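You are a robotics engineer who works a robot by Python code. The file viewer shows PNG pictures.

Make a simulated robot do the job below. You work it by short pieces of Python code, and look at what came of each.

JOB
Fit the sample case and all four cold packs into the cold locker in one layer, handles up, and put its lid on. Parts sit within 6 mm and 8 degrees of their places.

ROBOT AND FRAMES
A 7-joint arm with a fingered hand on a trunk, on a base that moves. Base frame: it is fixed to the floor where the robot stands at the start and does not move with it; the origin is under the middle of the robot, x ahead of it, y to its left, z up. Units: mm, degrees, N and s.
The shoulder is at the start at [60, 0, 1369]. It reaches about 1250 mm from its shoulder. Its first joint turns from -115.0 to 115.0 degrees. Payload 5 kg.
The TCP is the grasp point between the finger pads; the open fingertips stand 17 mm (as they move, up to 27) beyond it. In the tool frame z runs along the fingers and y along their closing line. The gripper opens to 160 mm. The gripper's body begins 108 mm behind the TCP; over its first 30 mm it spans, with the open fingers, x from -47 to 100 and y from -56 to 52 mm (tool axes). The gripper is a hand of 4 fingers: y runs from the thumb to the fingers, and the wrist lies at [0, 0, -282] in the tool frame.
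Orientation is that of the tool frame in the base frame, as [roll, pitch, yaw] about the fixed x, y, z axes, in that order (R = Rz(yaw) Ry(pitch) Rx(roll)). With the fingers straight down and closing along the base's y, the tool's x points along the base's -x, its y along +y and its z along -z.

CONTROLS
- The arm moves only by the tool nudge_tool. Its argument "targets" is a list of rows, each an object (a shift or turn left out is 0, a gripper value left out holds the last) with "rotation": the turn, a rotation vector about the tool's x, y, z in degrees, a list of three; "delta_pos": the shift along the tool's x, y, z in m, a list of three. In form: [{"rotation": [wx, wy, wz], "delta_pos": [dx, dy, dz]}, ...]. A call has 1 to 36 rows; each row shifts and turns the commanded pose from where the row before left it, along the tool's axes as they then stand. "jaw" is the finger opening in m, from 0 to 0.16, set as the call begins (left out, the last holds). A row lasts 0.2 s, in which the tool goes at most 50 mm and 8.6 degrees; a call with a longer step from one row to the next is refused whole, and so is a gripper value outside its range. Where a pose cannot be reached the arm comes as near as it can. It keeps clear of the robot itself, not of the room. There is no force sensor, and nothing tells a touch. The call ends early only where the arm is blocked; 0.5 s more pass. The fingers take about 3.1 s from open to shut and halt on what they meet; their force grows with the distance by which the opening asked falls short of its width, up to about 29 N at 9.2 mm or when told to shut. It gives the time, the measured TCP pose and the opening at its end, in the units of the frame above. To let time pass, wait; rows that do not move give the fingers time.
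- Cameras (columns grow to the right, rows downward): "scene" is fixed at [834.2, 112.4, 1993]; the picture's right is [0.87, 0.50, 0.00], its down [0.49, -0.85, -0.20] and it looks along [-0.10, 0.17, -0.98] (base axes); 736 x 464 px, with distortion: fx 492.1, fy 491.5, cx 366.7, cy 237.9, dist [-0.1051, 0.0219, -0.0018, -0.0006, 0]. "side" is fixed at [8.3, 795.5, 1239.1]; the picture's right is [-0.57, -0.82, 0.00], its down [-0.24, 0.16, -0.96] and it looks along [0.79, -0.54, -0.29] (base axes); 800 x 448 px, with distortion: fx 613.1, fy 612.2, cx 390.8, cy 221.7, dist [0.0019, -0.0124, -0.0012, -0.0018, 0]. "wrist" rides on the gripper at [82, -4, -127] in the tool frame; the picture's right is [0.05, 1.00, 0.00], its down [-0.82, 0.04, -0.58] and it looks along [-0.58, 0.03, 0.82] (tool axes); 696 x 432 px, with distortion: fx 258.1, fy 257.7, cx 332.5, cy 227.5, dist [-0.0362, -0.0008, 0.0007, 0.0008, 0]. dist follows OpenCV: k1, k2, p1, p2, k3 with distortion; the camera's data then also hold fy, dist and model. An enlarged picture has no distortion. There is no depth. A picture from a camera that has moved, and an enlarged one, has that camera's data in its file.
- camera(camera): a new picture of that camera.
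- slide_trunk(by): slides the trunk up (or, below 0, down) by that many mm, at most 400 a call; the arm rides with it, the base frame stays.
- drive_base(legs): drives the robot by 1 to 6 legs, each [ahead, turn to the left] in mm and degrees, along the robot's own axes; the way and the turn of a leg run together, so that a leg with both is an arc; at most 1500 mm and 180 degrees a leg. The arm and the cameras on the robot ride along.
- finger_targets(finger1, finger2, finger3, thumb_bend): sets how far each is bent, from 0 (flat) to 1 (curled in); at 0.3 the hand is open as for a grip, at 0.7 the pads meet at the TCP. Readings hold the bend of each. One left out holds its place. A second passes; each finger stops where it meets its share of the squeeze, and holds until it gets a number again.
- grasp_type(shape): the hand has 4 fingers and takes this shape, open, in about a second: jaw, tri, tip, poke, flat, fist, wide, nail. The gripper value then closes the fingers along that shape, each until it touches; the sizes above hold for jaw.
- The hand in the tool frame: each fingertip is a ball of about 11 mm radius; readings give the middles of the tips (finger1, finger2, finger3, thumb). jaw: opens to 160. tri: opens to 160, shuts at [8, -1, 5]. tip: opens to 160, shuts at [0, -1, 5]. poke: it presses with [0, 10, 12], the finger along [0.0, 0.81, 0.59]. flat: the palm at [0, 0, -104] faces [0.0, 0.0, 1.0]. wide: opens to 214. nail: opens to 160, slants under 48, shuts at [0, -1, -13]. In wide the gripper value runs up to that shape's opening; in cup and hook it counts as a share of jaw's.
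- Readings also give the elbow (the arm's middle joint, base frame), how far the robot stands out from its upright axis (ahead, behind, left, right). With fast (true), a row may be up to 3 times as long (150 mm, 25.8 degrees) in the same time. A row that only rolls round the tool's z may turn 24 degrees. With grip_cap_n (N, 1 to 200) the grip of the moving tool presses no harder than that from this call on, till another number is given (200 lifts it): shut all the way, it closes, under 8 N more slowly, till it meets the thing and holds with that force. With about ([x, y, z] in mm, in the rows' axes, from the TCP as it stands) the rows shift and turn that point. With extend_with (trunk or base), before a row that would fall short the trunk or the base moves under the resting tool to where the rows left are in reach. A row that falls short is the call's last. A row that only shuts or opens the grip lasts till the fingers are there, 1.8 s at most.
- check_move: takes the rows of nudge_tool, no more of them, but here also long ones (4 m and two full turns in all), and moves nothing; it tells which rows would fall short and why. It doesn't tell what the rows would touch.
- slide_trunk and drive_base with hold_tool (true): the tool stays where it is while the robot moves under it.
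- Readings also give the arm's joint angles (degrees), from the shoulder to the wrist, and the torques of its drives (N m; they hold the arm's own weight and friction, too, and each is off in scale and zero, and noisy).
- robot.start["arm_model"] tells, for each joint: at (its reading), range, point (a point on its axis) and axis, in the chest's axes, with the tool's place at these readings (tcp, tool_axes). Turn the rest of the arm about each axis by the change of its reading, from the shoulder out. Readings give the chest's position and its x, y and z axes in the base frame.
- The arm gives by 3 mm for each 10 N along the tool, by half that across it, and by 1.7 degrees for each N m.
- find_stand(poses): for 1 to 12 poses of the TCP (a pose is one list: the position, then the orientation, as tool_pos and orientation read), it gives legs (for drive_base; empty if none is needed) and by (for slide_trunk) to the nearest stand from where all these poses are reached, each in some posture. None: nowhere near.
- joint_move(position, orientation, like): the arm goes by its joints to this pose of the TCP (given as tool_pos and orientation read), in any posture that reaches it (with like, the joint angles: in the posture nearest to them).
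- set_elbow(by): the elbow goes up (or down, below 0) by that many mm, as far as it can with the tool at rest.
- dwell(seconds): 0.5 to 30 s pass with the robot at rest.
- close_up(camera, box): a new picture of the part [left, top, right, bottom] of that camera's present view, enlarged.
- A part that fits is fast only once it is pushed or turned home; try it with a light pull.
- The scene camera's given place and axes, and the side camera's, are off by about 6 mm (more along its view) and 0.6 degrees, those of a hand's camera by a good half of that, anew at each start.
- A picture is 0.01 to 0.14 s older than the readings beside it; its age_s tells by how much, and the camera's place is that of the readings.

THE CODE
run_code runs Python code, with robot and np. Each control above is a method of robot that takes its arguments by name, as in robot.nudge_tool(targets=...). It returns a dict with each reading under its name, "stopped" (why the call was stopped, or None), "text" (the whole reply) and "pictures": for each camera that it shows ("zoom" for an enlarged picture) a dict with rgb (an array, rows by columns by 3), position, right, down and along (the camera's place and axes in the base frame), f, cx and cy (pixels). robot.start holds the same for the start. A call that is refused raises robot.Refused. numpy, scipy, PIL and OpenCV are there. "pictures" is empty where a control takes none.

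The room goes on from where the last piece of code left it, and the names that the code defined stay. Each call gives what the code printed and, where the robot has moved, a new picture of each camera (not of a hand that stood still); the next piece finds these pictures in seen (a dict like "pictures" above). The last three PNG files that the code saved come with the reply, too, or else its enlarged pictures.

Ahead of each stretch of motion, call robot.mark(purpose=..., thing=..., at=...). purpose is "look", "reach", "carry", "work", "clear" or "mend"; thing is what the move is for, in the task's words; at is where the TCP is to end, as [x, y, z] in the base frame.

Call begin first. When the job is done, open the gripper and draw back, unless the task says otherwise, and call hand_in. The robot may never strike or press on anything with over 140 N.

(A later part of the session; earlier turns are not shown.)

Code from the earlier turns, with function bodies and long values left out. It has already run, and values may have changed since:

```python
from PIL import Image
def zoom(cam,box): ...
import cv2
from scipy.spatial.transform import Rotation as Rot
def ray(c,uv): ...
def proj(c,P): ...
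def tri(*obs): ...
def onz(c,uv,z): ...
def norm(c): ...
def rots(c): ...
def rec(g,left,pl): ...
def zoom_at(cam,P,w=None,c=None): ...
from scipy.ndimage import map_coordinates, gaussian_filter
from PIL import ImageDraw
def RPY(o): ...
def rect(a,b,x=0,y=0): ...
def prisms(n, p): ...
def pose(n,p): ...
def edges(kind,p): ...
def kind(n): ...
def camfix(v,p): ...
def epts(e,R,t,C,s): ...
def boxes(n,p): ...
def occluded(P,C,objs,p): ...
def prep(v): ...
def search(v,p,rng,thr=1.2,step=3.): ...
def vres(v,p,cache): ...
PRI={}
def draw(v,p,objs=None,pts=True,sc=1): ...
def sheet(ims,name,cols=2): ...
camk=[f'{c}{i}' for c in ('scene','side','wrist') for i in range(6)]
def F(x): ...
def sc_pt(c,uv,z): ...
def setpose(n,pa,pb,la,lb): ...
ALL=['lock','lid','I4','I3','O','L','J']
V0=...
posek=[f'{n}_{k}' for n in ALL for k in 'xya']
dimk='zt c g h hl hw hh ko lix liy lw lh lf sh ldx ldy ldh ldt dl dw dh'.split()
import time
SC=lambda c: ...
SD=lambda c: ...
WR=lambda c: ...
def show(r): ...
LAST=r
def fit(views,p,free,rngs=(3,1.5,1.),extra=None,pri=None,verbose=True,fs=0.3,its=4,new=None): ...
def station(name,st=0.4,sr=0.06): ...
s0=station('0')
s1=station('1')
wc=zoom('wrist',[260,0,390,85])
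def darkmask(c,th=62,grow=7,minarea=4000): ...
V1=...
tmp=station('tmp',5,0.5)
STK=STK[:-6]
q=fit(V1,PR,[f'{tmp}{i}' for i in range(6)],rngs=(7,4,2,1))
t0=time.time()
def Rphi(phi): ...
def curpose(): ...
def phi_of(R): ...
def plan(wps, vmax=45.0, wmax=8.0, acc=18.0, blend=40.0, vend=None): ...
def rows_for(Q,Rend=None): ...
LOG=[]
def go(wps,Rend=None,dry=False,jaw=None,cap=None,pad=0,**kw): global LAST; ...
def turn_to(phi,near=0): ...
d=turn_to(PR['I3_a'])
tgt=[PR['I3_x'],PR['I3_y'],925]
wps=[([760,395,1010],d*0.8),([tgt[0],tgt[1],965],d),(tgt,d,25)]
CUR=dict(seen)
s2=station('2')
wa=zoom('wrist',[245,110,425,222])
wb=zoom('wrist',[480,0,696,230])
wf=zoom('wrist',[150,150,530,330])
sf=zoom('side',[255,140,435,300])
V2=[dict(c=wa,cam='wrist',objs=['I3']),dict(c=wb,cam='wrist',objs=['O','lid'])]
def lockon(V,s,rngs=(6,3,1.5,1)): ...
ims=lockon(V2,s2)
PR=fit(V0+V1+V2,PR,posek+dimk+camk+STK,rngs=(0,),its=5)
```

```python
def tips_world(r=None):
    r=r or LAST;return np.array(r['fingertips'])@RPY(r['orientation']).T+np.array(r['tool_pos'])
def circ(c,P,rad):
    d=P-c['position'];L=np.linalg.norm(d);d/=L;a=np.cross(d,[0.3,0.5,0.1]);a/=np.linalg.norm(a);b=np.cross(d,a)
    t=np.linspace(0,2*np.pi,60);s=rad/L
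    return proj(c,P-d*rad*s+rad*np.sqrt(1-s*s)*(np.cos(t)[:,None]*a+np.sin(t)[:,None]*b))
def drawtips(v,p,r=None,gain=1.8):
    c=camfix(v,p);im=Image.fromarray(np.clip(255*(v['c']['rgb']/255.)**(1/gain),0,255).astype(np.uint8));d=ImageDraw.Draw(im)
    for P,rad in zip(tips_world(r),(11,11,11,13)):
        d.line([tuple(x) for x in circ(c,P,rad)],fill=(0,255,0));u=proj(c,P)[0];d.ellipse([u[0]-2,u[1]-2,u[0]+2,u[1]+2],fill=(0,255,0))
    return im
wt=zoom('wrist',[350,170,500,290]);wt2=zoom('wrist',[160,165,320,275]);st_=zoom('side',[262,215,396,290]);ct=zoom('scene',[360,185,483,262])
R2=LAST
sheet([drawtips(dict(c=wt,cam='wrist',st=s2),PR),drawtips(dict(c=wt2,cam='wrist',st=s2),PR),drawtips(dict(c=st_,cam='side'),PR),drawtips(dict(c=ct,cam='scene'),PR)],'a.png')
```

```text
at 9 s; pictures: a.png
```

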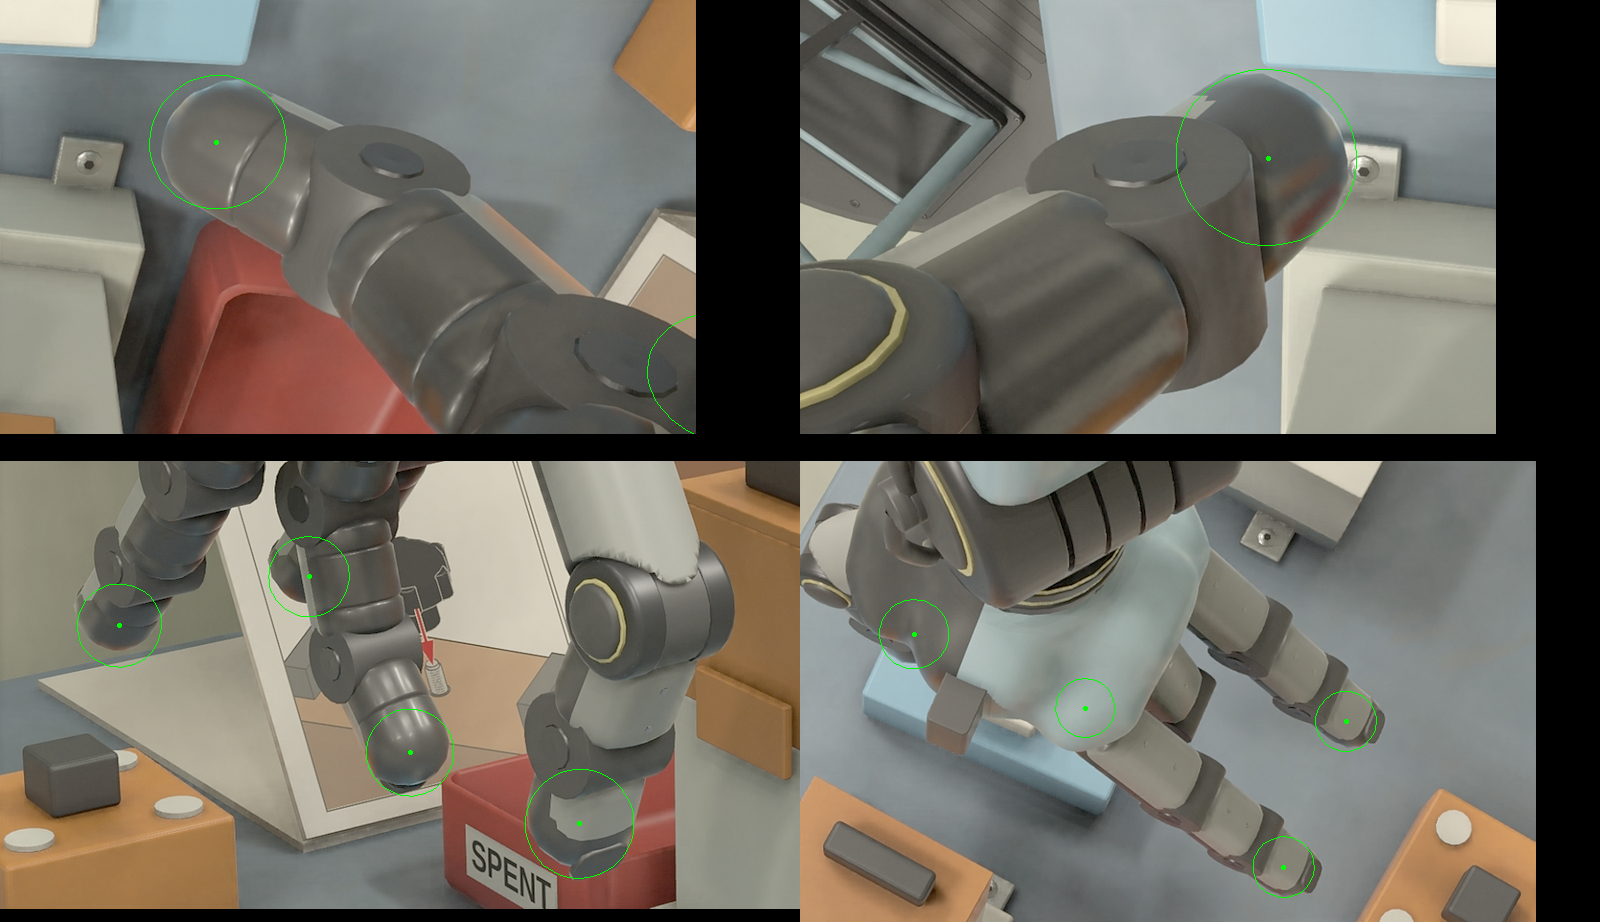

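```python
PRI['zt']=(821.8,0.5)
# drop the points that the finger hid
m=np.zeros(V2[1]['c']['rgb'].shape[:2],bool);m[320:,375:]=True;V2[1]['mask']=m
V2[1]['M']=[(n,i,S[k],Q[k],N[k],Sc[k],w) for n,i,S,Q,N,Sc,w in V2[1]['M'] for k in [~m[Q[:,1].astype(int),Q[:,0].astype(int)]] if k.any()]
PR=fit(V0+V1+V2,PR,posek+dimk+camk+STK,rngs=(0,),its=3)
PR=fit(V0+V1+V2,PR,posek+dimk+camk+STK,rngs=(1.,),its=4)
p0,R0=curpose()
cw=camfix(dict(c=wt,cam='wrist',st=s2),PR);cw2=camfix(dict(c=wt2,cam='wrist',st=s2),PR);cs=SD(st_);cw0=camfix(dict(c=CUR['wrist'],cam='wrist',st=s2),PR)
for n,o in [('f2 distal',[(cw,(392,160)),(cs,(332,201))]),('f2 mid',[(cw,(625,363)),(cs,(299,42))]),('th distal',[(cw2,(340,162)),(cs,(556,285))]),('th mid',[(cw0,(146,251)),(cs,(598,155))]),
   ('f1 distal',[(cw0,(603,177)),(cs,(115,104))]),('f1 mid',[(cw0,(617,221)),(cs,(163,18))])]:
    P,e=tri(*o);print(n,(P-p0)@R0,e)
```

```text
lock_x=744.65(0.49) lock_y=605.38(0.53) lock_a=0.43(0.11) lid_x=1063.70(0.77) lid_y=549.67(0.75) lid_a=-0.81(0.11) I4_x=699.94(0.85) I4_y=0.75(0.89) I4_a=89.03(0.12) I3_x=747.68(0.34) I3_y=368.73(0.35) I3_a=5.48(0.12) O_x=947.58(0.52) O_y=390.15(0.51) O_a=-1.70(0.14) L_x=771.80(0.93) L_y=-49.06(0.99) L_a=-16.65(0.13) J_x=930.76(0.68) J_y=660.54(0.72) J_a=-0.56(0.12) zt=821.88(0.49) c=35.94(0.08) g=0.62(0.02) h=33.32(0.12) hl=31.80(0.10) hw=13.86(0.07) hh=17.05(0.06) ko=21.81(0.10) lix=145.42(0.30) liy=181.36(0.38) lw=13.70(0.04) lh=72.82(0.18) lf=13.95(0.19) sh=33.64(0.21) ldx=172.09(0.39) ldy=208.36(0.45) ldh=18.12(0.15) ldt=11.21(0.26) dl=69.66(0.21) dw=17.68(0.17) dh=21.20(0.12) scene0=-0.05(1.00) scene1=0.34(0.73) scene2=9.57(2.44) scene3=0.20(0.03) scene4=-0.57(0.04) scene5=0.29(0.11) side0=-2.53(1.60) side1=-1.65(0.62) side2=3.35(1.90) side3=0.23(0.01) side4=0.28(0.10) side5=0.34(0.03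) wrist0=-0.80(0.34) wrist1=2.68(0.52) wrist2=8.38(0.72) wrist3=0.26(0.05) wrist4=0.26(0.08) wrist5=-0.27(0.09) st:0:0=0.60(1.28) st:0:1=0.25(0.99) st:0:2=-0.95(0.83) st:0:3=-0.02(0.06) st:0:4=-0.16(0.05) st:0:5=0.06(0.04) st:1:0=0.01(0.39) st:1:1=0.37(0.38) st:1:2=-0.41(0.35) st:1:3=0.04(0.05) st:1:4=0.01(0.05) st:1:5=-0.02(0.04) st:2:0=-0.06(0.40) st:2:1=-0.28(0.37) st:2:2=0.55(0.35) st:2:3=-0.01(0.06) st:2:4=0.04(0.05) st:2:5=-0.02(0.04)
med|res| [(499, 0.06), (387, 0.05), (205, 0.07), (167, 0.04), (152, 0.04), (298, 0.05), (297, 0.08), (307, 0.06), (156, 0.03), (142, 0.08), (604, 0.13), (201, 0.04), (102, 0.06), (326, 0.05), (244, 0.19), (865, 0.12), (641, 0.05), (142, 0.05), (174, 0.07), (109, 0.23)]
lock_x=744.63(0.49) lock_y=605.35(0.53) lock_a=0.44(0.11) lid_x=1063.65(0.77) lid_y=549.65(0.75) lid_a=-0.80(0.11) I4_x=699.96(0.85) I4_y=0.78(0.89) I4_a=89.04(0.12) I3_x=747.68(0.34) I3_y=368.72(0.34) I3_a=5.48(0.12) O_x=947.56(0.52) O_y=390.17(0.51) O_a=-1.65(0.13) L_x=771.83(0.93) L_y=-49.02(0.99) L_a=-16.65(0.13) J_x=930.71(0.68) J_y=660.51(0.72) J_a=-0.56(0.12) zt=821.89(0.49) c=35.94(0.08) g=0.62(0.02) h=33.33(0.12) hl=31.80(0.10) hw=13.86(0.07) hh=17.05(0.06) ko=21.80(0.10) lix=145.40(0.30) liy=181.34(0.38) lw=13.70(0.04) lh=72.81(0.18) lf=13.95(0.19) sh=33.65(0.21) ldx=172.11(0.39) ldy=208.43(0.44) ldh=18.07(0.14) ldt=11.10(0.26) dl=69.65(0.21) dw=17.67(0.17) dh=21.23(0.12) scene0=-0.04(1.00) scene1=0.27(0.73) scene2=9.69(2.44) scene3=0.19(0.03) scene4=-0.57(0.04) scene5=0.29(0.11) side0=-2.51(1.59) side1=-1.67(0.62) side2=3.49(1.90) side3=0.23(0.01) side4=0.28(0.10) side5=0.34(0.03) wrist0=-0.82(0.33) wrist1=2.66(0.52) wrist2=8.43(0.72) wrist3=0.26(0.05) wrist4=0.26(0.07) wrist5=-0.26(0.09) st:0:0=0.65(1.28) st:0:1=0.32(0.99) st:0:2=-0.93(0.82) st:0:3=-0.01(0.06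) st:0:4=-0.15(0.05) st:0:5=0.04(0.04) st:1:0=0.01(0.39) st:1:1=0.38(0.38) st:1:2=-0.42(0.35) st:1:3=0.04(0.05) st:1:4=0.01(0.05) st:1:5=-0.03(0.04) st:2:0=-0.06(0.40) st:2:1=-0.29(0.37) st:2:2=0.57(0.35) st:2:3=-0.02(0.06) st:2:4=0.03(0.05) st:2:5=0.00(0.04)
med|res| [(500, 0.06), (387, 0.05), (203, 0.06), (164, 0.04), (152, 0.04), (293, 0.05), (295, 0.08), (304, 0.06), (154, 0.03), (142, 0.07), (605, 0.12), (204, 0.06), (100, 0.05), (321, 0.06), (245, 0.19), (860, 0.12), (636, 0.05), (139, 0.05), (174, 0.06), (148, 0.09)]
f2 distal [ 11.2  51.8 -14.9] [0.4, 0.4]
f2 mid [ 12.   62.5 -54.8] [0.3, 0.3]
th distal [ 13.5 -45.6 -19.9] [0.2, 0.2]
th mid [ 15.9 -65.6 -57.1] [0.5, 0.5]
f1 distal [ 44.5  98.9 -36.7] [0.0, 0.0]
f1 mid [ 40.8  80.4 -63.2] [0.7, 0.7]
at 9 s; pictures: none, as the robot has not moved
```

```python
def grip(jaw,cap=None,n=1):
    global LAST
    a=dict(targets=[dict(delta_pos=[0,0,0])]*n,jaw=jaw)
    if cap: a['grip_cap_n']=cap
    LAST=robot.nudge_tool(**a);show(LAST);return LAST
phi=PR['I3_a'];Rg=Rphi(phi)
tg=np.array([PR['I3_x'],PR['I3_y'],PR['zt']+PR['h']+17.6])+0.5*Rg[:,1]
robot.mark(purpose='reach',thing='short cold pack',at=tg.round(1).tolist())
r=go([(tg+[0,0,12],0,22,6),(tg,0,8)],Rg,acc=12)
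err=np.array(r['tool_pos'])-tg;print('err',err)
if np.abs(err).max()<1.2: grip(0.0,cap=20)
```

```text
rows 5 aim [748.2 368.8 872.8] phi now 5.40
{'time': 10.4, 'stopped': None, 'tool_pos': [748.8, 368.8, 871.4], 'orientation': [179.9, 0.1, 95.4], 'opening': 47.9, 'fingertips': [[30.2, 123.4, -12.7], [0.2, 33.5, 5.4], [-29.7, 123.2, -13.7], [-0.1, -36.5, 4.1]], 'bend': [0.02, 0.58, 0.02, 0.58], 'joint angles': [27.1, 56.0, 1.8, 125.1, 54.9, -2.0, -36.7], 'robot x, y, heading': [275.6, 127.3, 49.8], 'chest position': [279.5, 127.7, 1372.4]}
err [ 0.6  0.  -1.4]
at 10 s; pictures: scene, wrist, side
```

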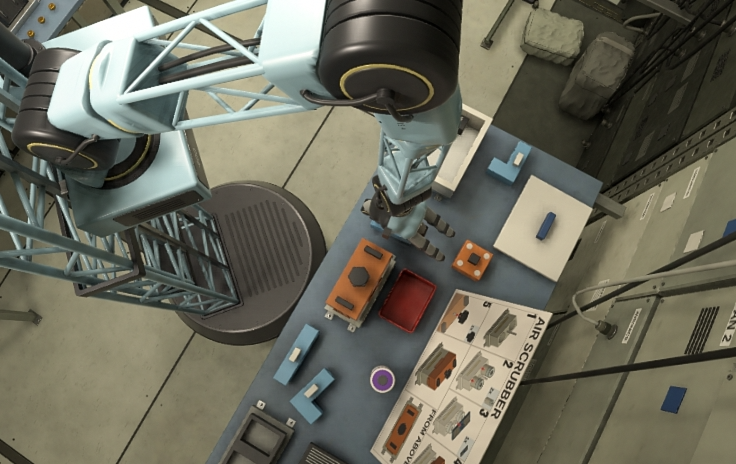

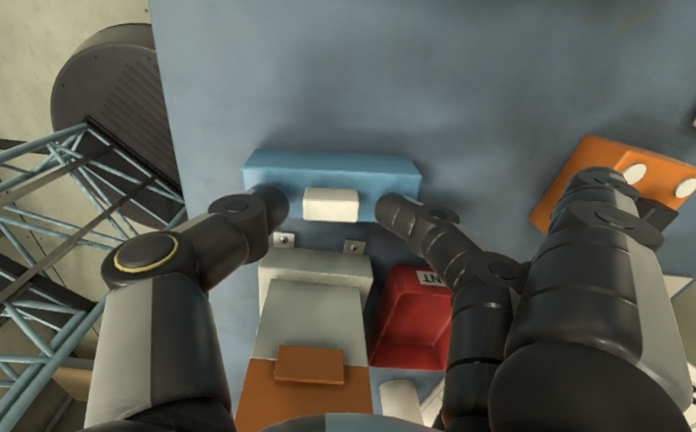

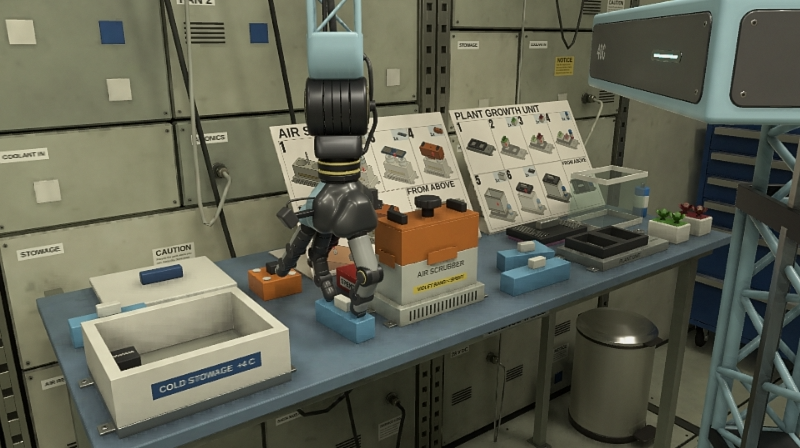

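```python
CUR=dict(seen)
def handmask(c,r=None,grow=3.):
    # capsules along the fingers, in the picture
    r=r or LAST;R=RPY(r['orientation']);p=np.array(r['tool_pos']);H,W=c['rgb'].shape[:2];m=np.zeros((H,W),np.uint8)
    T=np.array(r['fingertips']);ch=[]
    for i in range(3):
        t=T[i]
        if t[1]>110: js=[t,[t[0],99,-37],[t[0],78,-65],[t[0],45,-115]]
        else:
            a=np.radians(np.interp(t[1],[11,33.5,90],[54,42,5]));d=t+27.3*np.array([0,np.sin(a),-np.cos(a)]);js=[t,d,[t[0],np.interp(t[1],[11,33.5,90],[55,62.5,75]),-55],[t[0],45,-115]]
        ch.append((js,[11,15,17,17]))
    t=T[3];a=np.radians(np.interp(-t[1],[13,36.5,93],[34,21,0]));ch.append(([t,t+25.7*np.array([0,-np.sin(a),-np.cos(a)]),[0,-np.interp(-t[1],[13,36.5,93],[58,65.6,80]),-57],[0,-40,-115]],[13,19,22,20]))
    ch.append(([[0,0,-140],[0,0,-190],[0,0,-300]],[68,50,50]))
    for js,rs in ch:
        js=np.array(js,float)
        for k in range(len(js)-1):
            for s in np.linspace(0,1,8):
                P=(js[k]*(1-s)+js[k+1]*s)@R.T+p;rad=rs[k]*(1-s)+rs[k+1]*s+grow
                if (P-c['position'])@c['along']<rad*1.6: continue
                cv2.fillConvexPoly(m,np.clip(circ(c,P,rad),-5000,5000).astype(np.int32),1)
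    return m>0
def mkview(c,cam,objs,occ=None,st=None,r=None):
    v=dict(c=c,cam=cam,objs=objs,occ=occ or objs,st=st);v['mask']=handmask(camfix(v,PR),r);return v
def toolerr(q,s):
    c=CUR['wrist'];a=camfix(dict(c=c,cam='wrist'),q);b=camfix(dict(c=c,cam='wrist',st=s),q)
    A=np.stack([a['right'],a['down'],a['along']],1);B=np.stack([b['right'],b['down'],b['along']],1);dR=B@A.T;p=curpose()[0]
    return b['position']+dR@(p-a['position'])-p,np.degrees(Rot.from_matrix(dR).as_rotvec())
wa=zoom('wrist',[230,130,440,260]);wb=zoom('wrist',[520,110,696,240]);sa=zoom('side',[285,270,418,345])
for i in range(6): PR[f'{tmp}{i}']=0
V3=[mkview(wa,'wrist',['I3'],st=tmp),mkview(wb,'wrist',['O'],st=tmp)]
q=fit(V3,PR,[f'{tmp}{i}' for i in range(6)],rngs=(2,1,0.7),pri={f'{tmp}{i}':(0,2 if i<3 else 0.1) for i in range(6)})
print(np.round(toolerr(q,tmp),2).tolist())
sheet([draw(v,q) for v in V3]+[drawtips(dict(c=sa,cam='side'),PR),drawtips(dict(c=wa,cam='wrist'),PR)],'a.png')
```

```text
st:tmp:0=0.40(0.15) st:tmp:1=0.01(0.24) st:tmp:2=-0.45(0.17) st:tmp:3=-0.05(0.09) st:tmp:4=-0.06(0.04) st:tmp:5=0.08(0.02)
med|res| [(119, 0.06), (57, 0.05)]
[[0.25, 0.16, 0.45], [-0.05, -0.01, -0.1]]
at 10 s; pictures: a.png
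```

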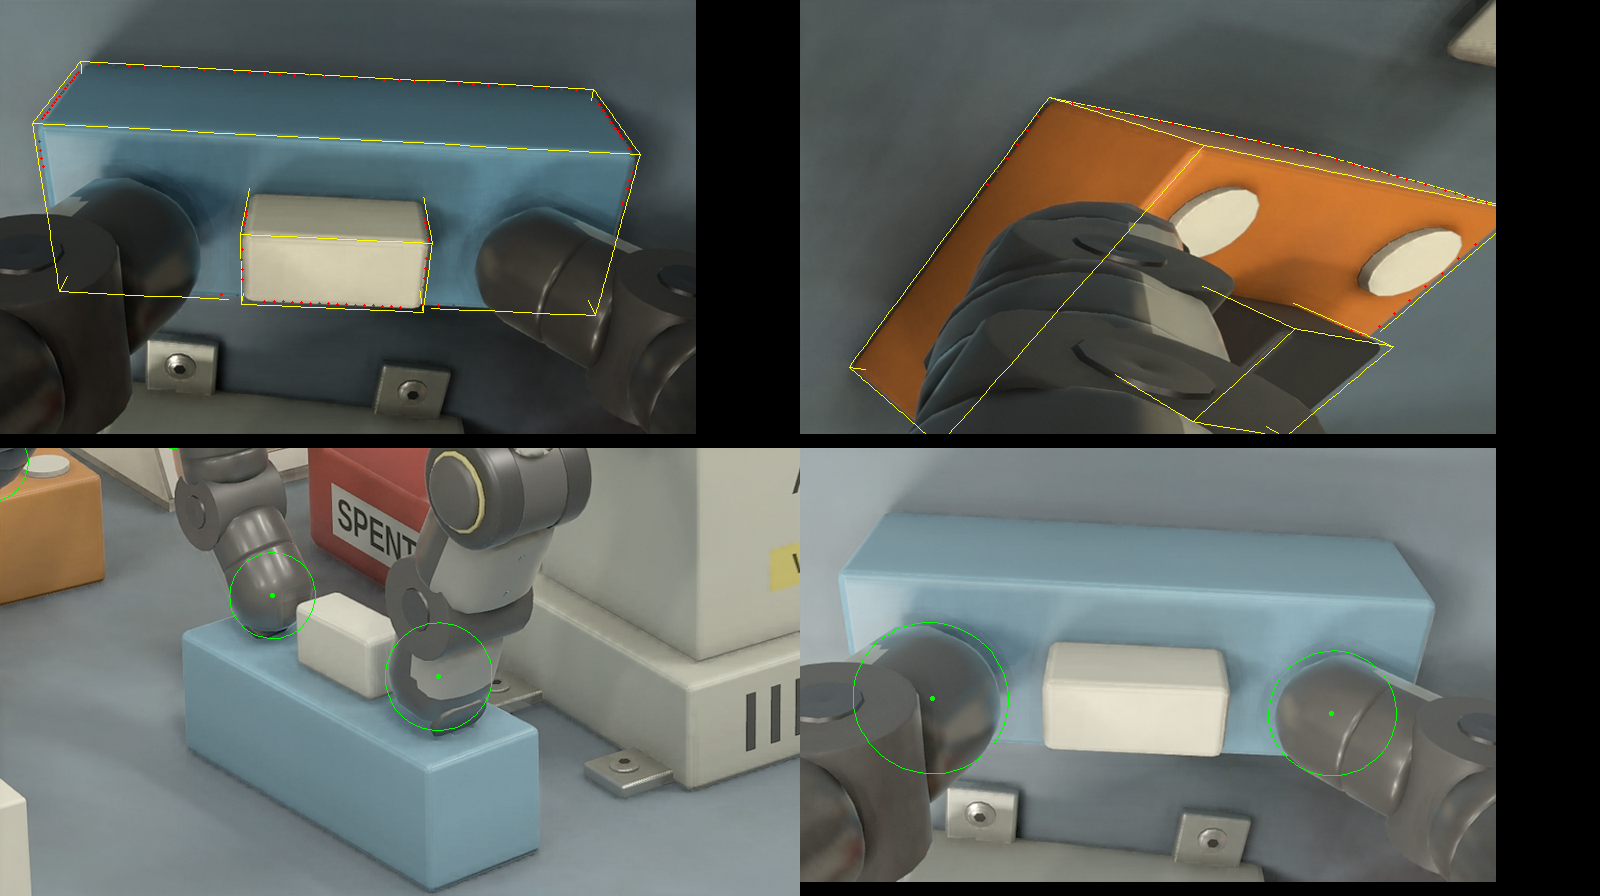

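```python
R0=curpose()[1]
LAST=robot.nudge_tool(targets=[dict(delta_pos=(R0.T@np.array([-0.7,-0.1,1.0])/1000).tolist())]+[dict(delta_pos=[0,0,0])]*2,jaw=0.0,grip_cap_n=20);show(LAST)
print(LAST['text'])
```

```text
{'time': 11.5, 'stopped': None, 'tool_pos': [747.2, 367.3, 873.1], 'orientation': [179.9, 0.1, 95.4], 'opening': 26.8, 'fingertips': [[30.2, 123.4, -12.7], [-0.3, 24.8, 7.0], [-29.7, 123.2, -13.7], [0.0, -26.5, 3.5]], 'bend': [0.02, 0.63, 0.02, 0.63], 'joint angles': [27.3, 55.9, 2.0, 125.3, 54.8, -2.1, -36.7], 'robot x, y, heading': [275.6, 127.3, 49.8], 'chest position': [279.5, 127.7, 1372.4]}
time: 11.5
tool_pos: [747.2, 367.3, 873.1]
orientation: [179.9, 0.1, 95.4]
opening: 26.8
shape: tip
bend: [0.02, 0.63, 0.02, 0.63]
fingertips: [[30.2, 123.4, -12.7], [-0.3, 24.8, 7.0], [-29.7, 123.2, -13.7], [0.0, -26.5, 3.5]]
joint angles: [27.3, 55.9, 2.0, 125.3, 54.8, -2.1, -36.7]
joint torques: [-1.03, -37.73, 1.24, -1.89, 0.21, 0.04, -0.11]
elbow: [720.0, 341.4, 1617.1]
joints allow a turn about the tool's z of: [250.0, -280.0]
trunk travel left (down, up): [-724.0, 266.0]
robot x, y, heading: [275.6, 127.3, 49.8]
stands out: [613.0, 310.0, 350.0, 350.0]
chest position: [279.5, 127.7, 1372.4]
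chest axes: [[0.647, 0.7625, -0.0001], [-0.7625, 0.647, 0.0], [0.0001, 0.0, 1.0]]
at 11 s; pictures: scene, wrist, side
```

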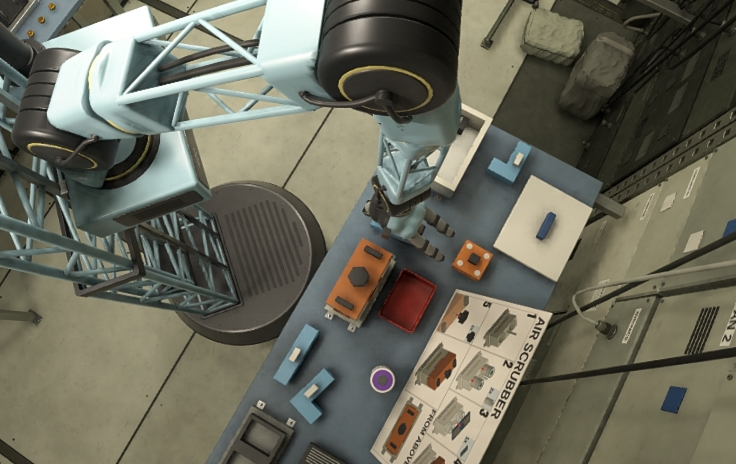

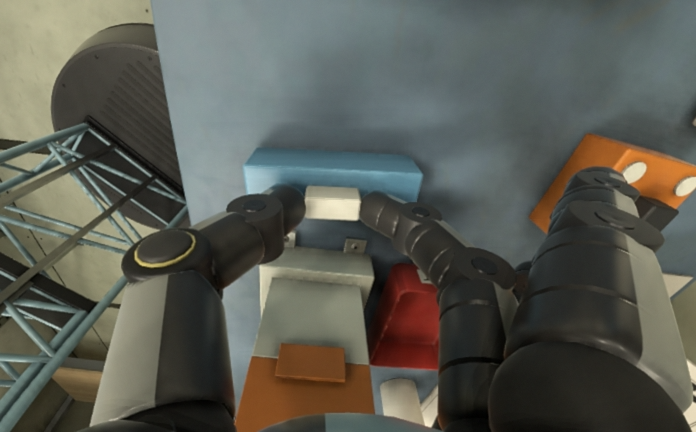

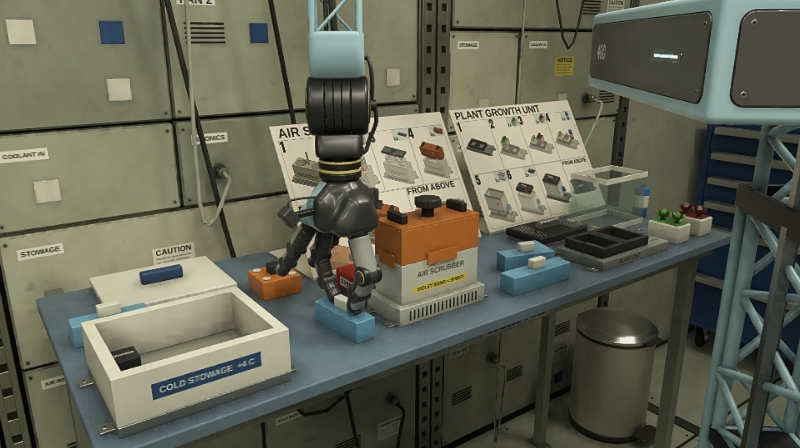

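```python
CUR=dict(seen)
def boxof(c,P,m=12):
    H,W=c['rgb'].shape[:2];uv=proj(c,P);lo=uv.min(0)-m;hi=uv.max(0)+m;ce=(lo+hi)/2
    w=min(W,max(hi[0]-lo[0],(hi[1]-lo[1])*W/H,W/6));h=w*H/W
    l=min(max(ce[0]-w/2,0),W-w);t=min(max(ce[1]-h/2,0),H-h);return [int(l),int(t),int(l+w),int(t+h)]
def corners(n,p):
    R,t=pose(n,p);return np.array([[*q,z] for poly,z0,z1,_,_ in prisms(kind(n),p) for q in poly for z in (z0,z1)])@R.T+t
def zobj(cam,ns,p,m=8):
    c=camfix(dict(c=CUR[cam],cam=cam),p);return zoom(cam,boxof(c,np.concatenate([corners(n,p) for n in ns]),m))
TK=[f'{tmp}{i}' for i in range(6)];TPRI={k:(0,0.8 if i<3 else 0.08) for i,k in enumerate(TK)}
def k6(n): return [f'{n}_{k}' for k in 'xyzrpa']
q=dict(PR);q.update({'I3_z':PR['zt'],'I3_r':0.,'I3_p':0.})
V=[mkview(zobj('wrist',['I3'],q),'wrist',['I3'],st=tmp),mkview(zoom('wrist',[520,110,696,240]),'wrist',['O'],st=tmp),mkview(zobj('side',['I3'],q),'side',['I3'])]
q=fit(V,q,TK+k6('I3'),rngs=(2,1,0.7),pri=TPRI)
e,w=toolerr(q,tmp);print('tool true',curpose()[0]+e,w)
sheet([draw(v,q) for v in V]+[drawtips(V[0],q)],'a.png')
```

```text
st:tmp:0=0.40(0.37) st:tmp:1=-0.95(0.26) st:tmp:2=-0.65(0.39) st:tmp:3=0.04(0.07) st:tmp:4=0.03(0.06) st:tmp:5=-0.01(0.05) I3_x=748.71(0.44) I3_y=368.09(0.26) I3_z=821.33(0.26) I3_r=0.15(0.28) I3_p=-0.12(0.17) I3_a=5.61(0.12)
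med|res| [(94, 0.03), (55, 0.04), (102, 0.03)]
tool true [747.5 368.6 873. ] [ 0. -0.  0.]
at 11 s; pictures: a.png
```

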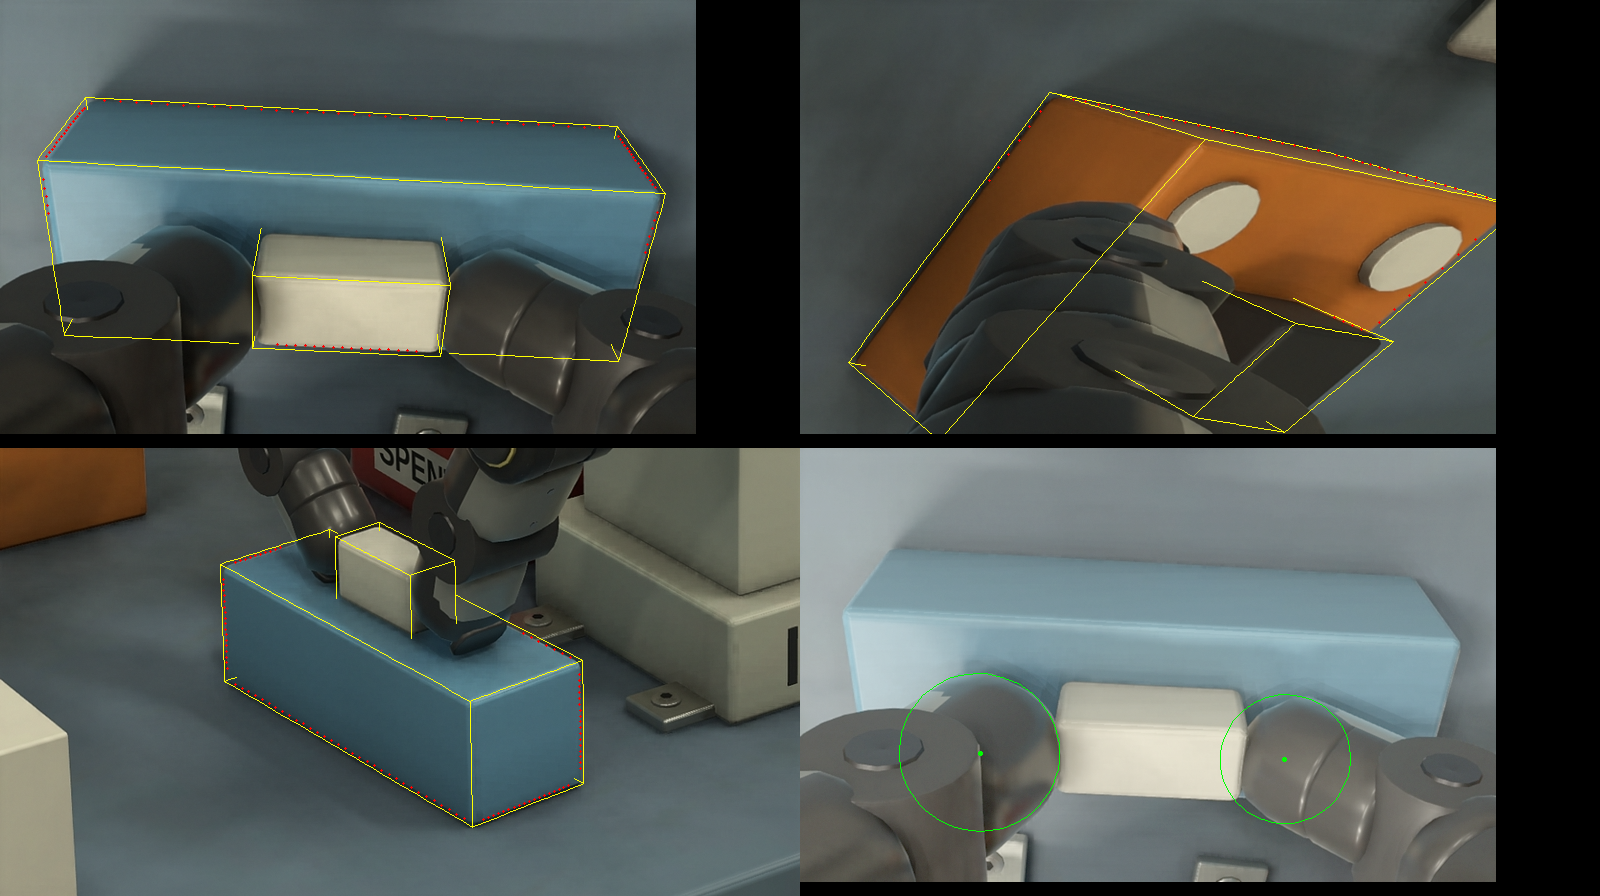

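```python
def readpose(): return np.array(LAST['tool_pos'],float),RPY(LAST['orientation'])
CMD=[np.array([747.6,368.6,872.9]),Rphi(5.42)]
def curpose(): return CMD[0].copy(),CMD[1].copy()
def send(rows,**a):
    global LAST
    LAST=robot.nudge_tool(targets=rows,**a);LOG.append(LAST)
    for w in rows:
        CMD[0]=CMD[0]+CMD[1]@np.array(w.get('delta_pos',[0,0,0]))*1000
        CMD[1]=CMD[1]@Rot.from_rotvec(np.radians(w.get('rotation',[0,0,0]))).as_matrix()
    return LAST
def go(wps,Rend=None,dry=False,jaw=None,cap=None,pad=0,pre=0,**kw):
    Q=plan(wps,**kw);rows=[dict(delta_pos=[0,0,0])]*pre+rows_for(Q,Rend)+[dict(delta_pos=[0,0,0])]*pad
    if dry:
        print(Q);print(robot.check_move(targets=rows[:36])['text']);return Q
    for i in range(0,len(rows),36):
        a={}
        if jaw is not None and i==0: a['jaw']=jaw
        if cap is not None and i==0: a['grip_cap_n']=cap
        r=send(rows[i:i+36],**a)
        if r['stopped']: break
    print('rows',len(rows),'aim',CMD[0],'read-aim',readpose()[0]-CMD[0],'rot',np.round(np.degrees(Rot.from_matrix(readpose()[1]@CMD[1].T).as_rotvec()),2).tolist());show(r);return r
def toolerr(q,s):
    c=CUR['wrist'];a=camfix(dict(c=c,cam='wrist'),q);b=camfix(dict(c=c,cam='wrist',st=s),q)
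    A=np.stack([a['right'],a['down'],a['along']],1);B=np.stack([b['right'],b['down'],b['along']],1);dR=B@A.T;p=readpose()[0]
    return b['position']+dR@(p-a['position'])-p,np.degrees(Rot.from_matrix(dR).as_rotvec())
def L2W(x,y,z=0):
    R,t=pose('lock',PR);return R@np.array([x,y,z+PR['lf']])+t   # z from the locker's floor
def W2L(P):
    R,t=pose('lock',PR);return (np.array(P)-t)@R-[0,0,PR['lf']]
c=PR['c'];depth=PR['lh']-PR['lf'];print(depth)
hov=L2W(c/2-2,-2*c+2.5,depth+51+7)
d=turn_to(180+PR['lock_a'],170);p0=CMD[0]
wps=[(p0+[0,0,25],0,25,12),([p0[0]+3,p0[1]+25,962],d*0.15,45,30),(hov+[0,0,8],d,45,6),(hov,d,10)]
go(wps,Rphi(180+PR['lock_a']),dry=True)
robot.mark(purpose='carry',thing='short cold pack',at=L2W(c/2,-2*c,51).round(1).tolist())
```

```text
58.86661425722986
[[747.6 368.6 872.9   0. ]
 [747.6 368.6 881.9   0. ]
 [748.  371.6 905.1   3.1]
 [748.8 378.8 924.   10.7]
 [749.7 386.4 941.8  18.7]
 [750.4 394.  951.5  26.7]
 [751.1 401.7 956.9  34.7]
 [751.7 409.3 960.   42.7]
 [752.3 417.  961.4  50.7]
 [752.9 424.6 961.7  58.7]
 [753.5 432.3 961.6  66.7]
 [754.  440.  961.6  74.7]
 [754.6 447.6 961.5  82.7]
 [755.2 455.3 961.4  90.6]
 [755.7 462.9 961.4  98.6]
 [756.3 470.6 961.3 106.6]
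 [756.9 478.3 961.2 114.6]
 [757.4 485.9 961.2 122.6]
 [758.  493.6 961.1 130.6]
 [758.5 501.2 961.  138.6]
 [759.1 508.9 960.9 146.6]
 [759.7 516.5 960.9 154.6]
 [760.2 524.2 960.8 162.6]
 [760.8 531.2 960.7 169.9]
 [761.1 535.5 958.9 174.4]
 [761.1 536.1 952.7 175. ]]
every row is in reach
fingertips at the last pose, as now bent (base frame): [[638.0, 505.0, 966.0], [736.0, 536.0, 946.0], [638.0, 565.0, 966.0], [788.0, 536.0, 949.0]]
at 11 s; pictures: scene, wrist, side
```

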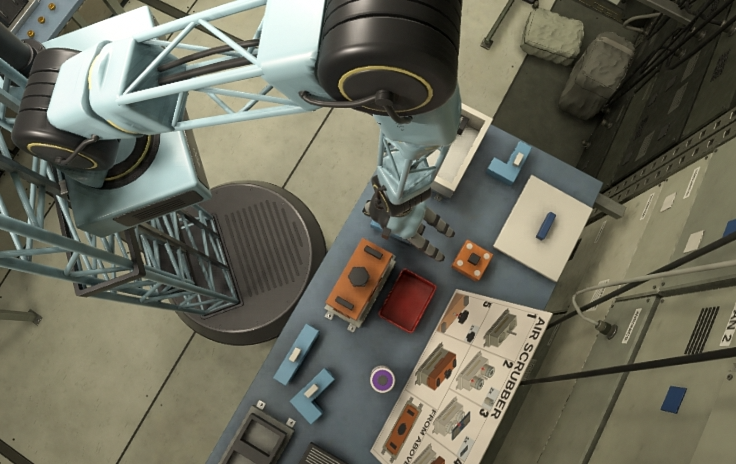

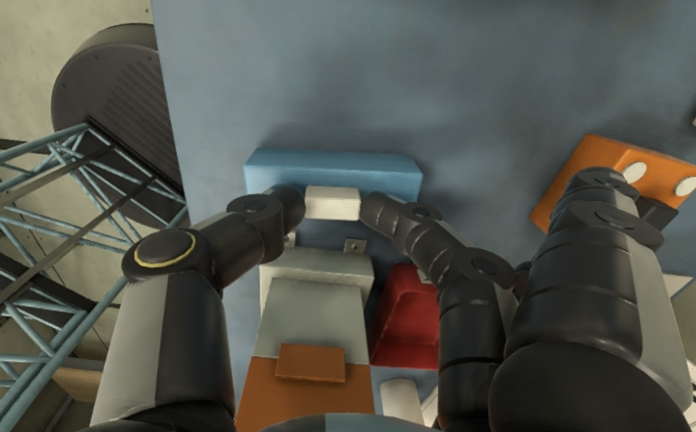

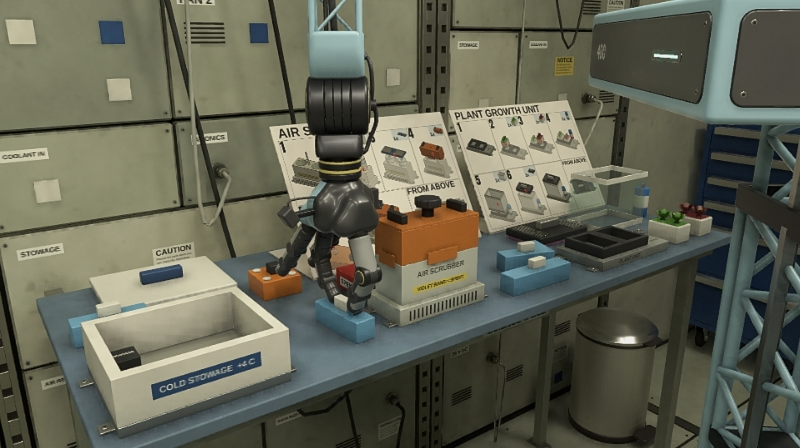

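```python
wps=[(p0+[0,0,25],0,20,12),([p0[0]+3,p0[1]+25,970],d*0.15,45,30),(hov+[0,0,12],d,45,8),(hov,d,10)]
r=go(wps,Rphi(180+PR['lock_a']))
```

```text
rows 26 aim [761.1 536.1 952.7] read-aim [ 0.5 -0.8  0.8] rot [0.0, -0.0, 0.16]
{'time': 17.2, 'stopped': None, 'tool_pos': [761.6, 535.3, 953.5], 'orientation': [-180.0, 0.0, -89.4], 'opening': 0.0, 'fingertips': [[30.0, 94.3, 4.1], [-0.1, 6.5, 5.5], [-29.8, 94.6, 3.8], [-0.7, -9.6, 3.4]], 'bend': [0.27, 0.71, 0.27, 0.7], 'joint angles': [16.4, 49.4, 7.1, 115.1, -19.0, 16.6, -124.4], 'robot x, y, heading': [275.6, 127.3, 49.8], 'chest position': [278.9, 129.2, 1372.8]}
at 17 s; pictures: scene, wrist, side
```

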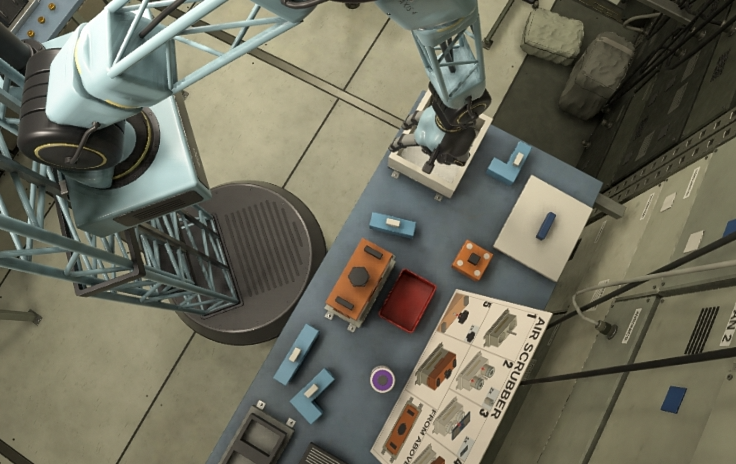

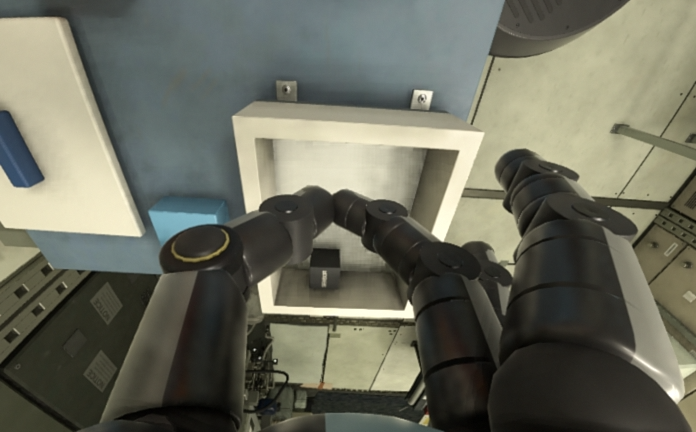

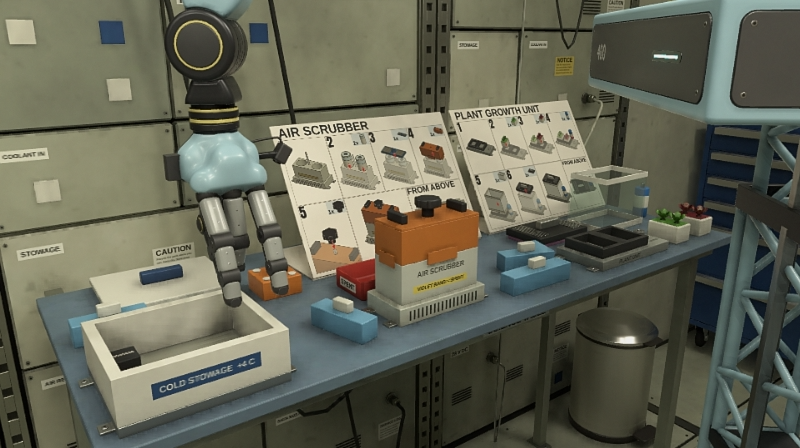

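```python
CUR=dict(seen);print(LAST['text'])
za=zoom_at('scene',[748,370,840]);zb=zoom_at('side',[748,370,840]);zc=zoom('wrist',[200,70,500,330]);zd=zoom('wrist',[0,0,240,280])
sheet([Image.fromarray(z['rgb']) for z in (za,zb,zc,zd)],'a.png')
```

```text
time: 17.2
tool_pos: [761.6, 535.3, 953.5]
orientation: [-180.0, 0.0, -89.4]
opening: 0.0
shape: tip
bend: [0.27, 0.71, 0.27, 0.7]
fingertips: [[30.0, 94.3, 4.1], [-0.1, 6.5, 5.5], [-29.8, 94.6, 3.8], [-0.7, -9.6, 3.4]]
joint angles: [16.4, 49.4, 7.1, 115.1, -19.0, 16.6, -124.4]
joint torques: [-0.33, -38.06, 3.6, -4.92, 0.17, 0.08, 0.05]
elbow: [654.4, 399.4, 1661.8]
joints allow a turn about the tool's z of: [360.0, -90.0]
trunk travel left (down, up): [-724.0, 266.0]
robot x, y, heading: [275.6, 127.3, 49.8]
stands out: [684.0, 310.0, 350.0, 350.0]
chest position: [278.9, 129.2, 1372.8]
chest axes: [[0.647, 0.7625, 0.0], [-0.7625, 0.647, 0.0002], [0.0002, -0.0002, 1.0]]
at 17 s; pictures: a.png
```

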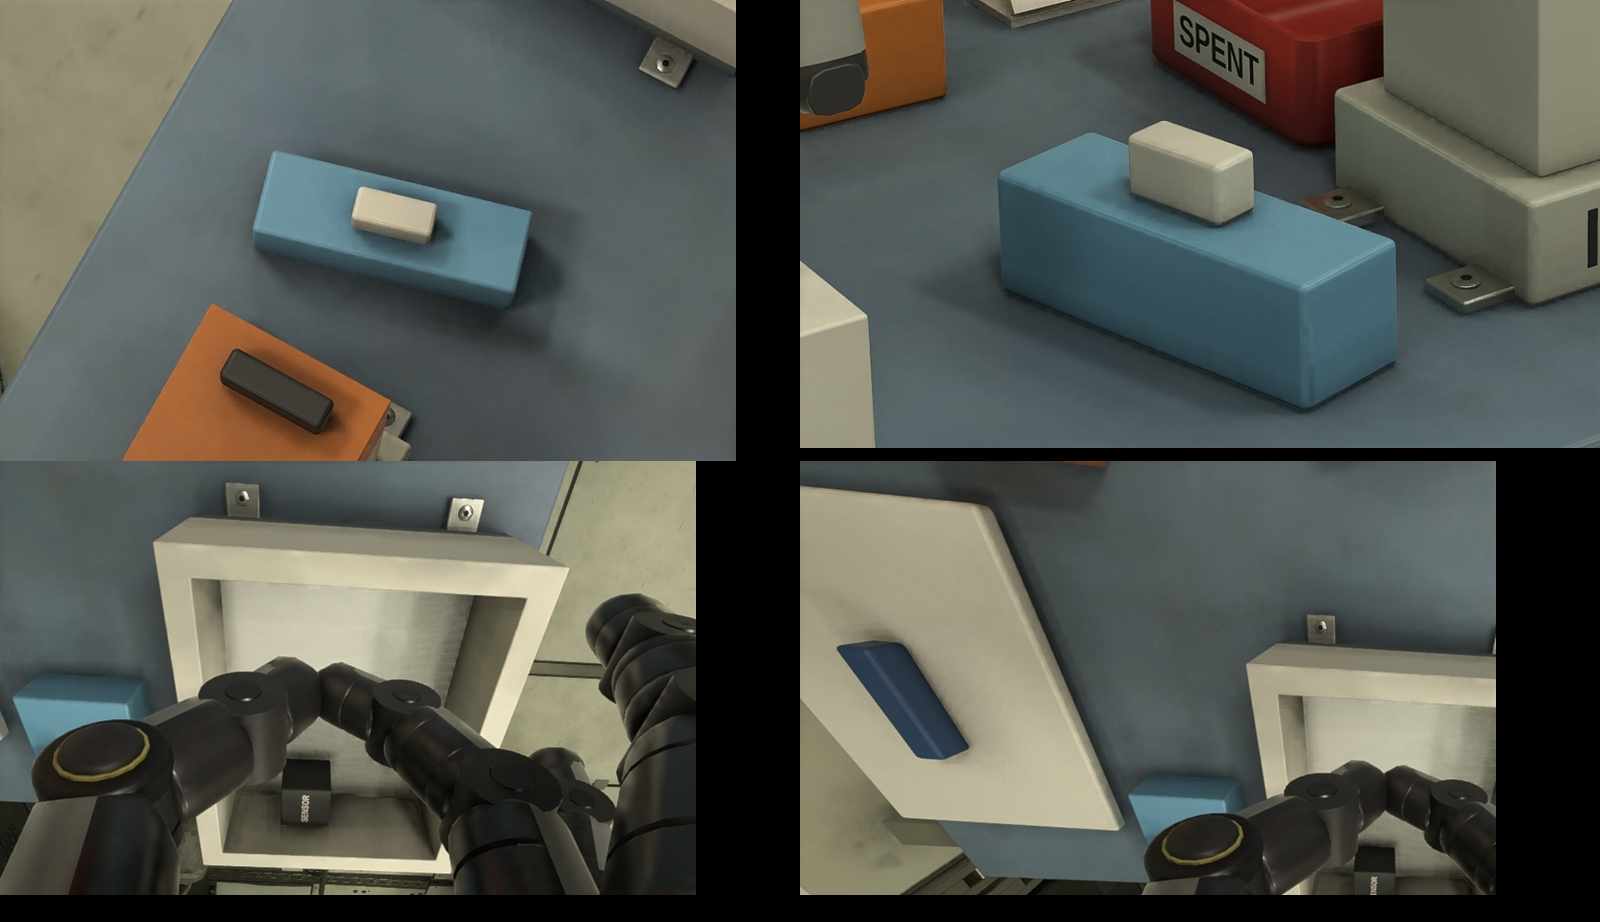

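```python
s3=station('3',0.6,0.06)
for k in STK:
    if not k.startswith('st:0') and int(k[-1])<3: PRI[k]=(0,0.6)
V3=[mkview(zc,'wrist',['lock','J'],ALL,st=s3),mkview(zd,'wrist',['lid','J'],ALL,st=s3)]
ims=lockon(V3,s3,(3,1.5,1))
VALL=V0+V1+V2+V3
PR=fit(VALL,PR,posek+dimk+camk+STK,rngs=(0,),its=5)
PR.update({'I3.b_x':745.,'I3.b_y':372.,'I3.b_a':16.})
Vb=[dict(c=za,cam='scene',objs=['I3.b']),dict(c=zb,cam='side',objs=['I3.b'])]
PR=fit(Vb,PR,['I3.b_x','I3.b_y','I3.b_a'],rngs=(5,3,1.5,1))
sheet(ims+[draw(v,PR) for v in Vb],'a.png')
```

```text
st:tmp:0=0.02(0.08) st:tmp:1=0.01(0.12) st:tmp:2=-1.31(0.06) st:tmp:3=0.03(0.03) st:tmp:4=-0.06(0.01) st:tmp:5=0.04(0.01)
med|res| [(493, 0.11), (251, 0.05)]
lock_x=744.50(0.50) lock_y=605.92(0.55) lock_a=0.44(0.11) lid_x=1064.21(0.84) lid_y=550.12(0.78) lid_a=-0.79(0.11) I4_x=699.77(0.88) I4_y=0.03(0.98) I4_a=89.04(0.12) I3_x=747.58(0.39) I3_y=368.78(0.40) I3_a=5.48(0.12) O_x=947.89(0.60) O_y=390.28(0.56) O_a=-1.65(0.13) L_x=771.80(0.96) L_y=-49.88(1.08) L_a=-16.65(0.13) J_x=930.99(0.72) J_y=661.19(0.74) J_a=-0.56(0.12) zt=821.83(0.49) c=36.03(0.08) g=0.63(0.02) h=33.41(0.12) hl=31.87(0.11) hw=13.88(0.07) hh=17.09(0.06) ko=21.85(0.10) lix=145.74(0.31) liy=181.74(0.39) lw=13.71(0.04) lh=72.99(0.18) lf=13.88(0.18) sh=33.86(0.20) ldx=172.49(0.40) ldy=208.88(0.46) ldh=18.09(0.14) ldt=11.06(0.20) dl=69.70(0.18) dw=17.73(0.16) dh=21.33(0.10) scene0=-0.08(1.02) scene1=0.22(0.76) scene2=7.13(2.56) scene3=0.19(0.03) scene4=-0.57(0.04) scene5=0.29(0.10) side0=-2.34(1.55) side1=-1.99(0.63) side2=1.38(1.94) side3=0.22(0.01) side4=0.28(0.10) side5=0.33(0.03) wrist0=-0.80(0.38) wrist1=3.01(0.56) wrist2=7.47(0.71) wrist3=0.28(0.04) wrist4=0.25(0.07) wrist5=-0.24(0.09) st:0:0=-0.51(1.35) st:0:1=-0.12(1.01) st:0:2=-1.03(0.88) st:0:3=-0.03(0.05) st:0:4=-0.14(0.04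) st:0:5=0.03(0.04) st:1:0=0.14(0.42) st:1:1=0.57(0.41) st:1:2=-0.10(0.41) st:1:3=0.03(0.04) st:1:4=0.03(0.04) st:1:5=-0.04(0.04) st:2:0=-0.17(0.57) st:2:1=-0.52(0.52) st:2:2=1.03(0.45) st:2:3=-0.02(0.05) st:2:4=0.05(0.04) st:2:5=-0.01(0.04) st:3:0=0.01(0.46) st:3:1=0.20(0.42) st:3:2=-0.64(0.40) st:3:3=0.02(0.04) st:3:4=-0.04(0.04) st:3:5=0.03(0.04)
med|res| [(500, 0.06), (387, 0.05), (203, 0.06), (164, 0.04), (152, 0.04), (293, 0.05), (295, 0.08), (304, 0.06), (154, 0.03), (142, 0.08), (605, 0.13), (204, 0.06), (100, 0.05), (321, 0.05), (245, 0.19), (860, 0.11), (636, 0.05), (139, 0.05), (174, 0.06), (148, 0.09), (493, 0.1), (251, 0.04)]
I3.b_x=742.63(0.06) I3.b_y=372.91(0.05) I3.b_a=15.61(0.11)
med|res| [(154, 0.06), (155, 0.04)]
at 17 s; pictures: a.png
```

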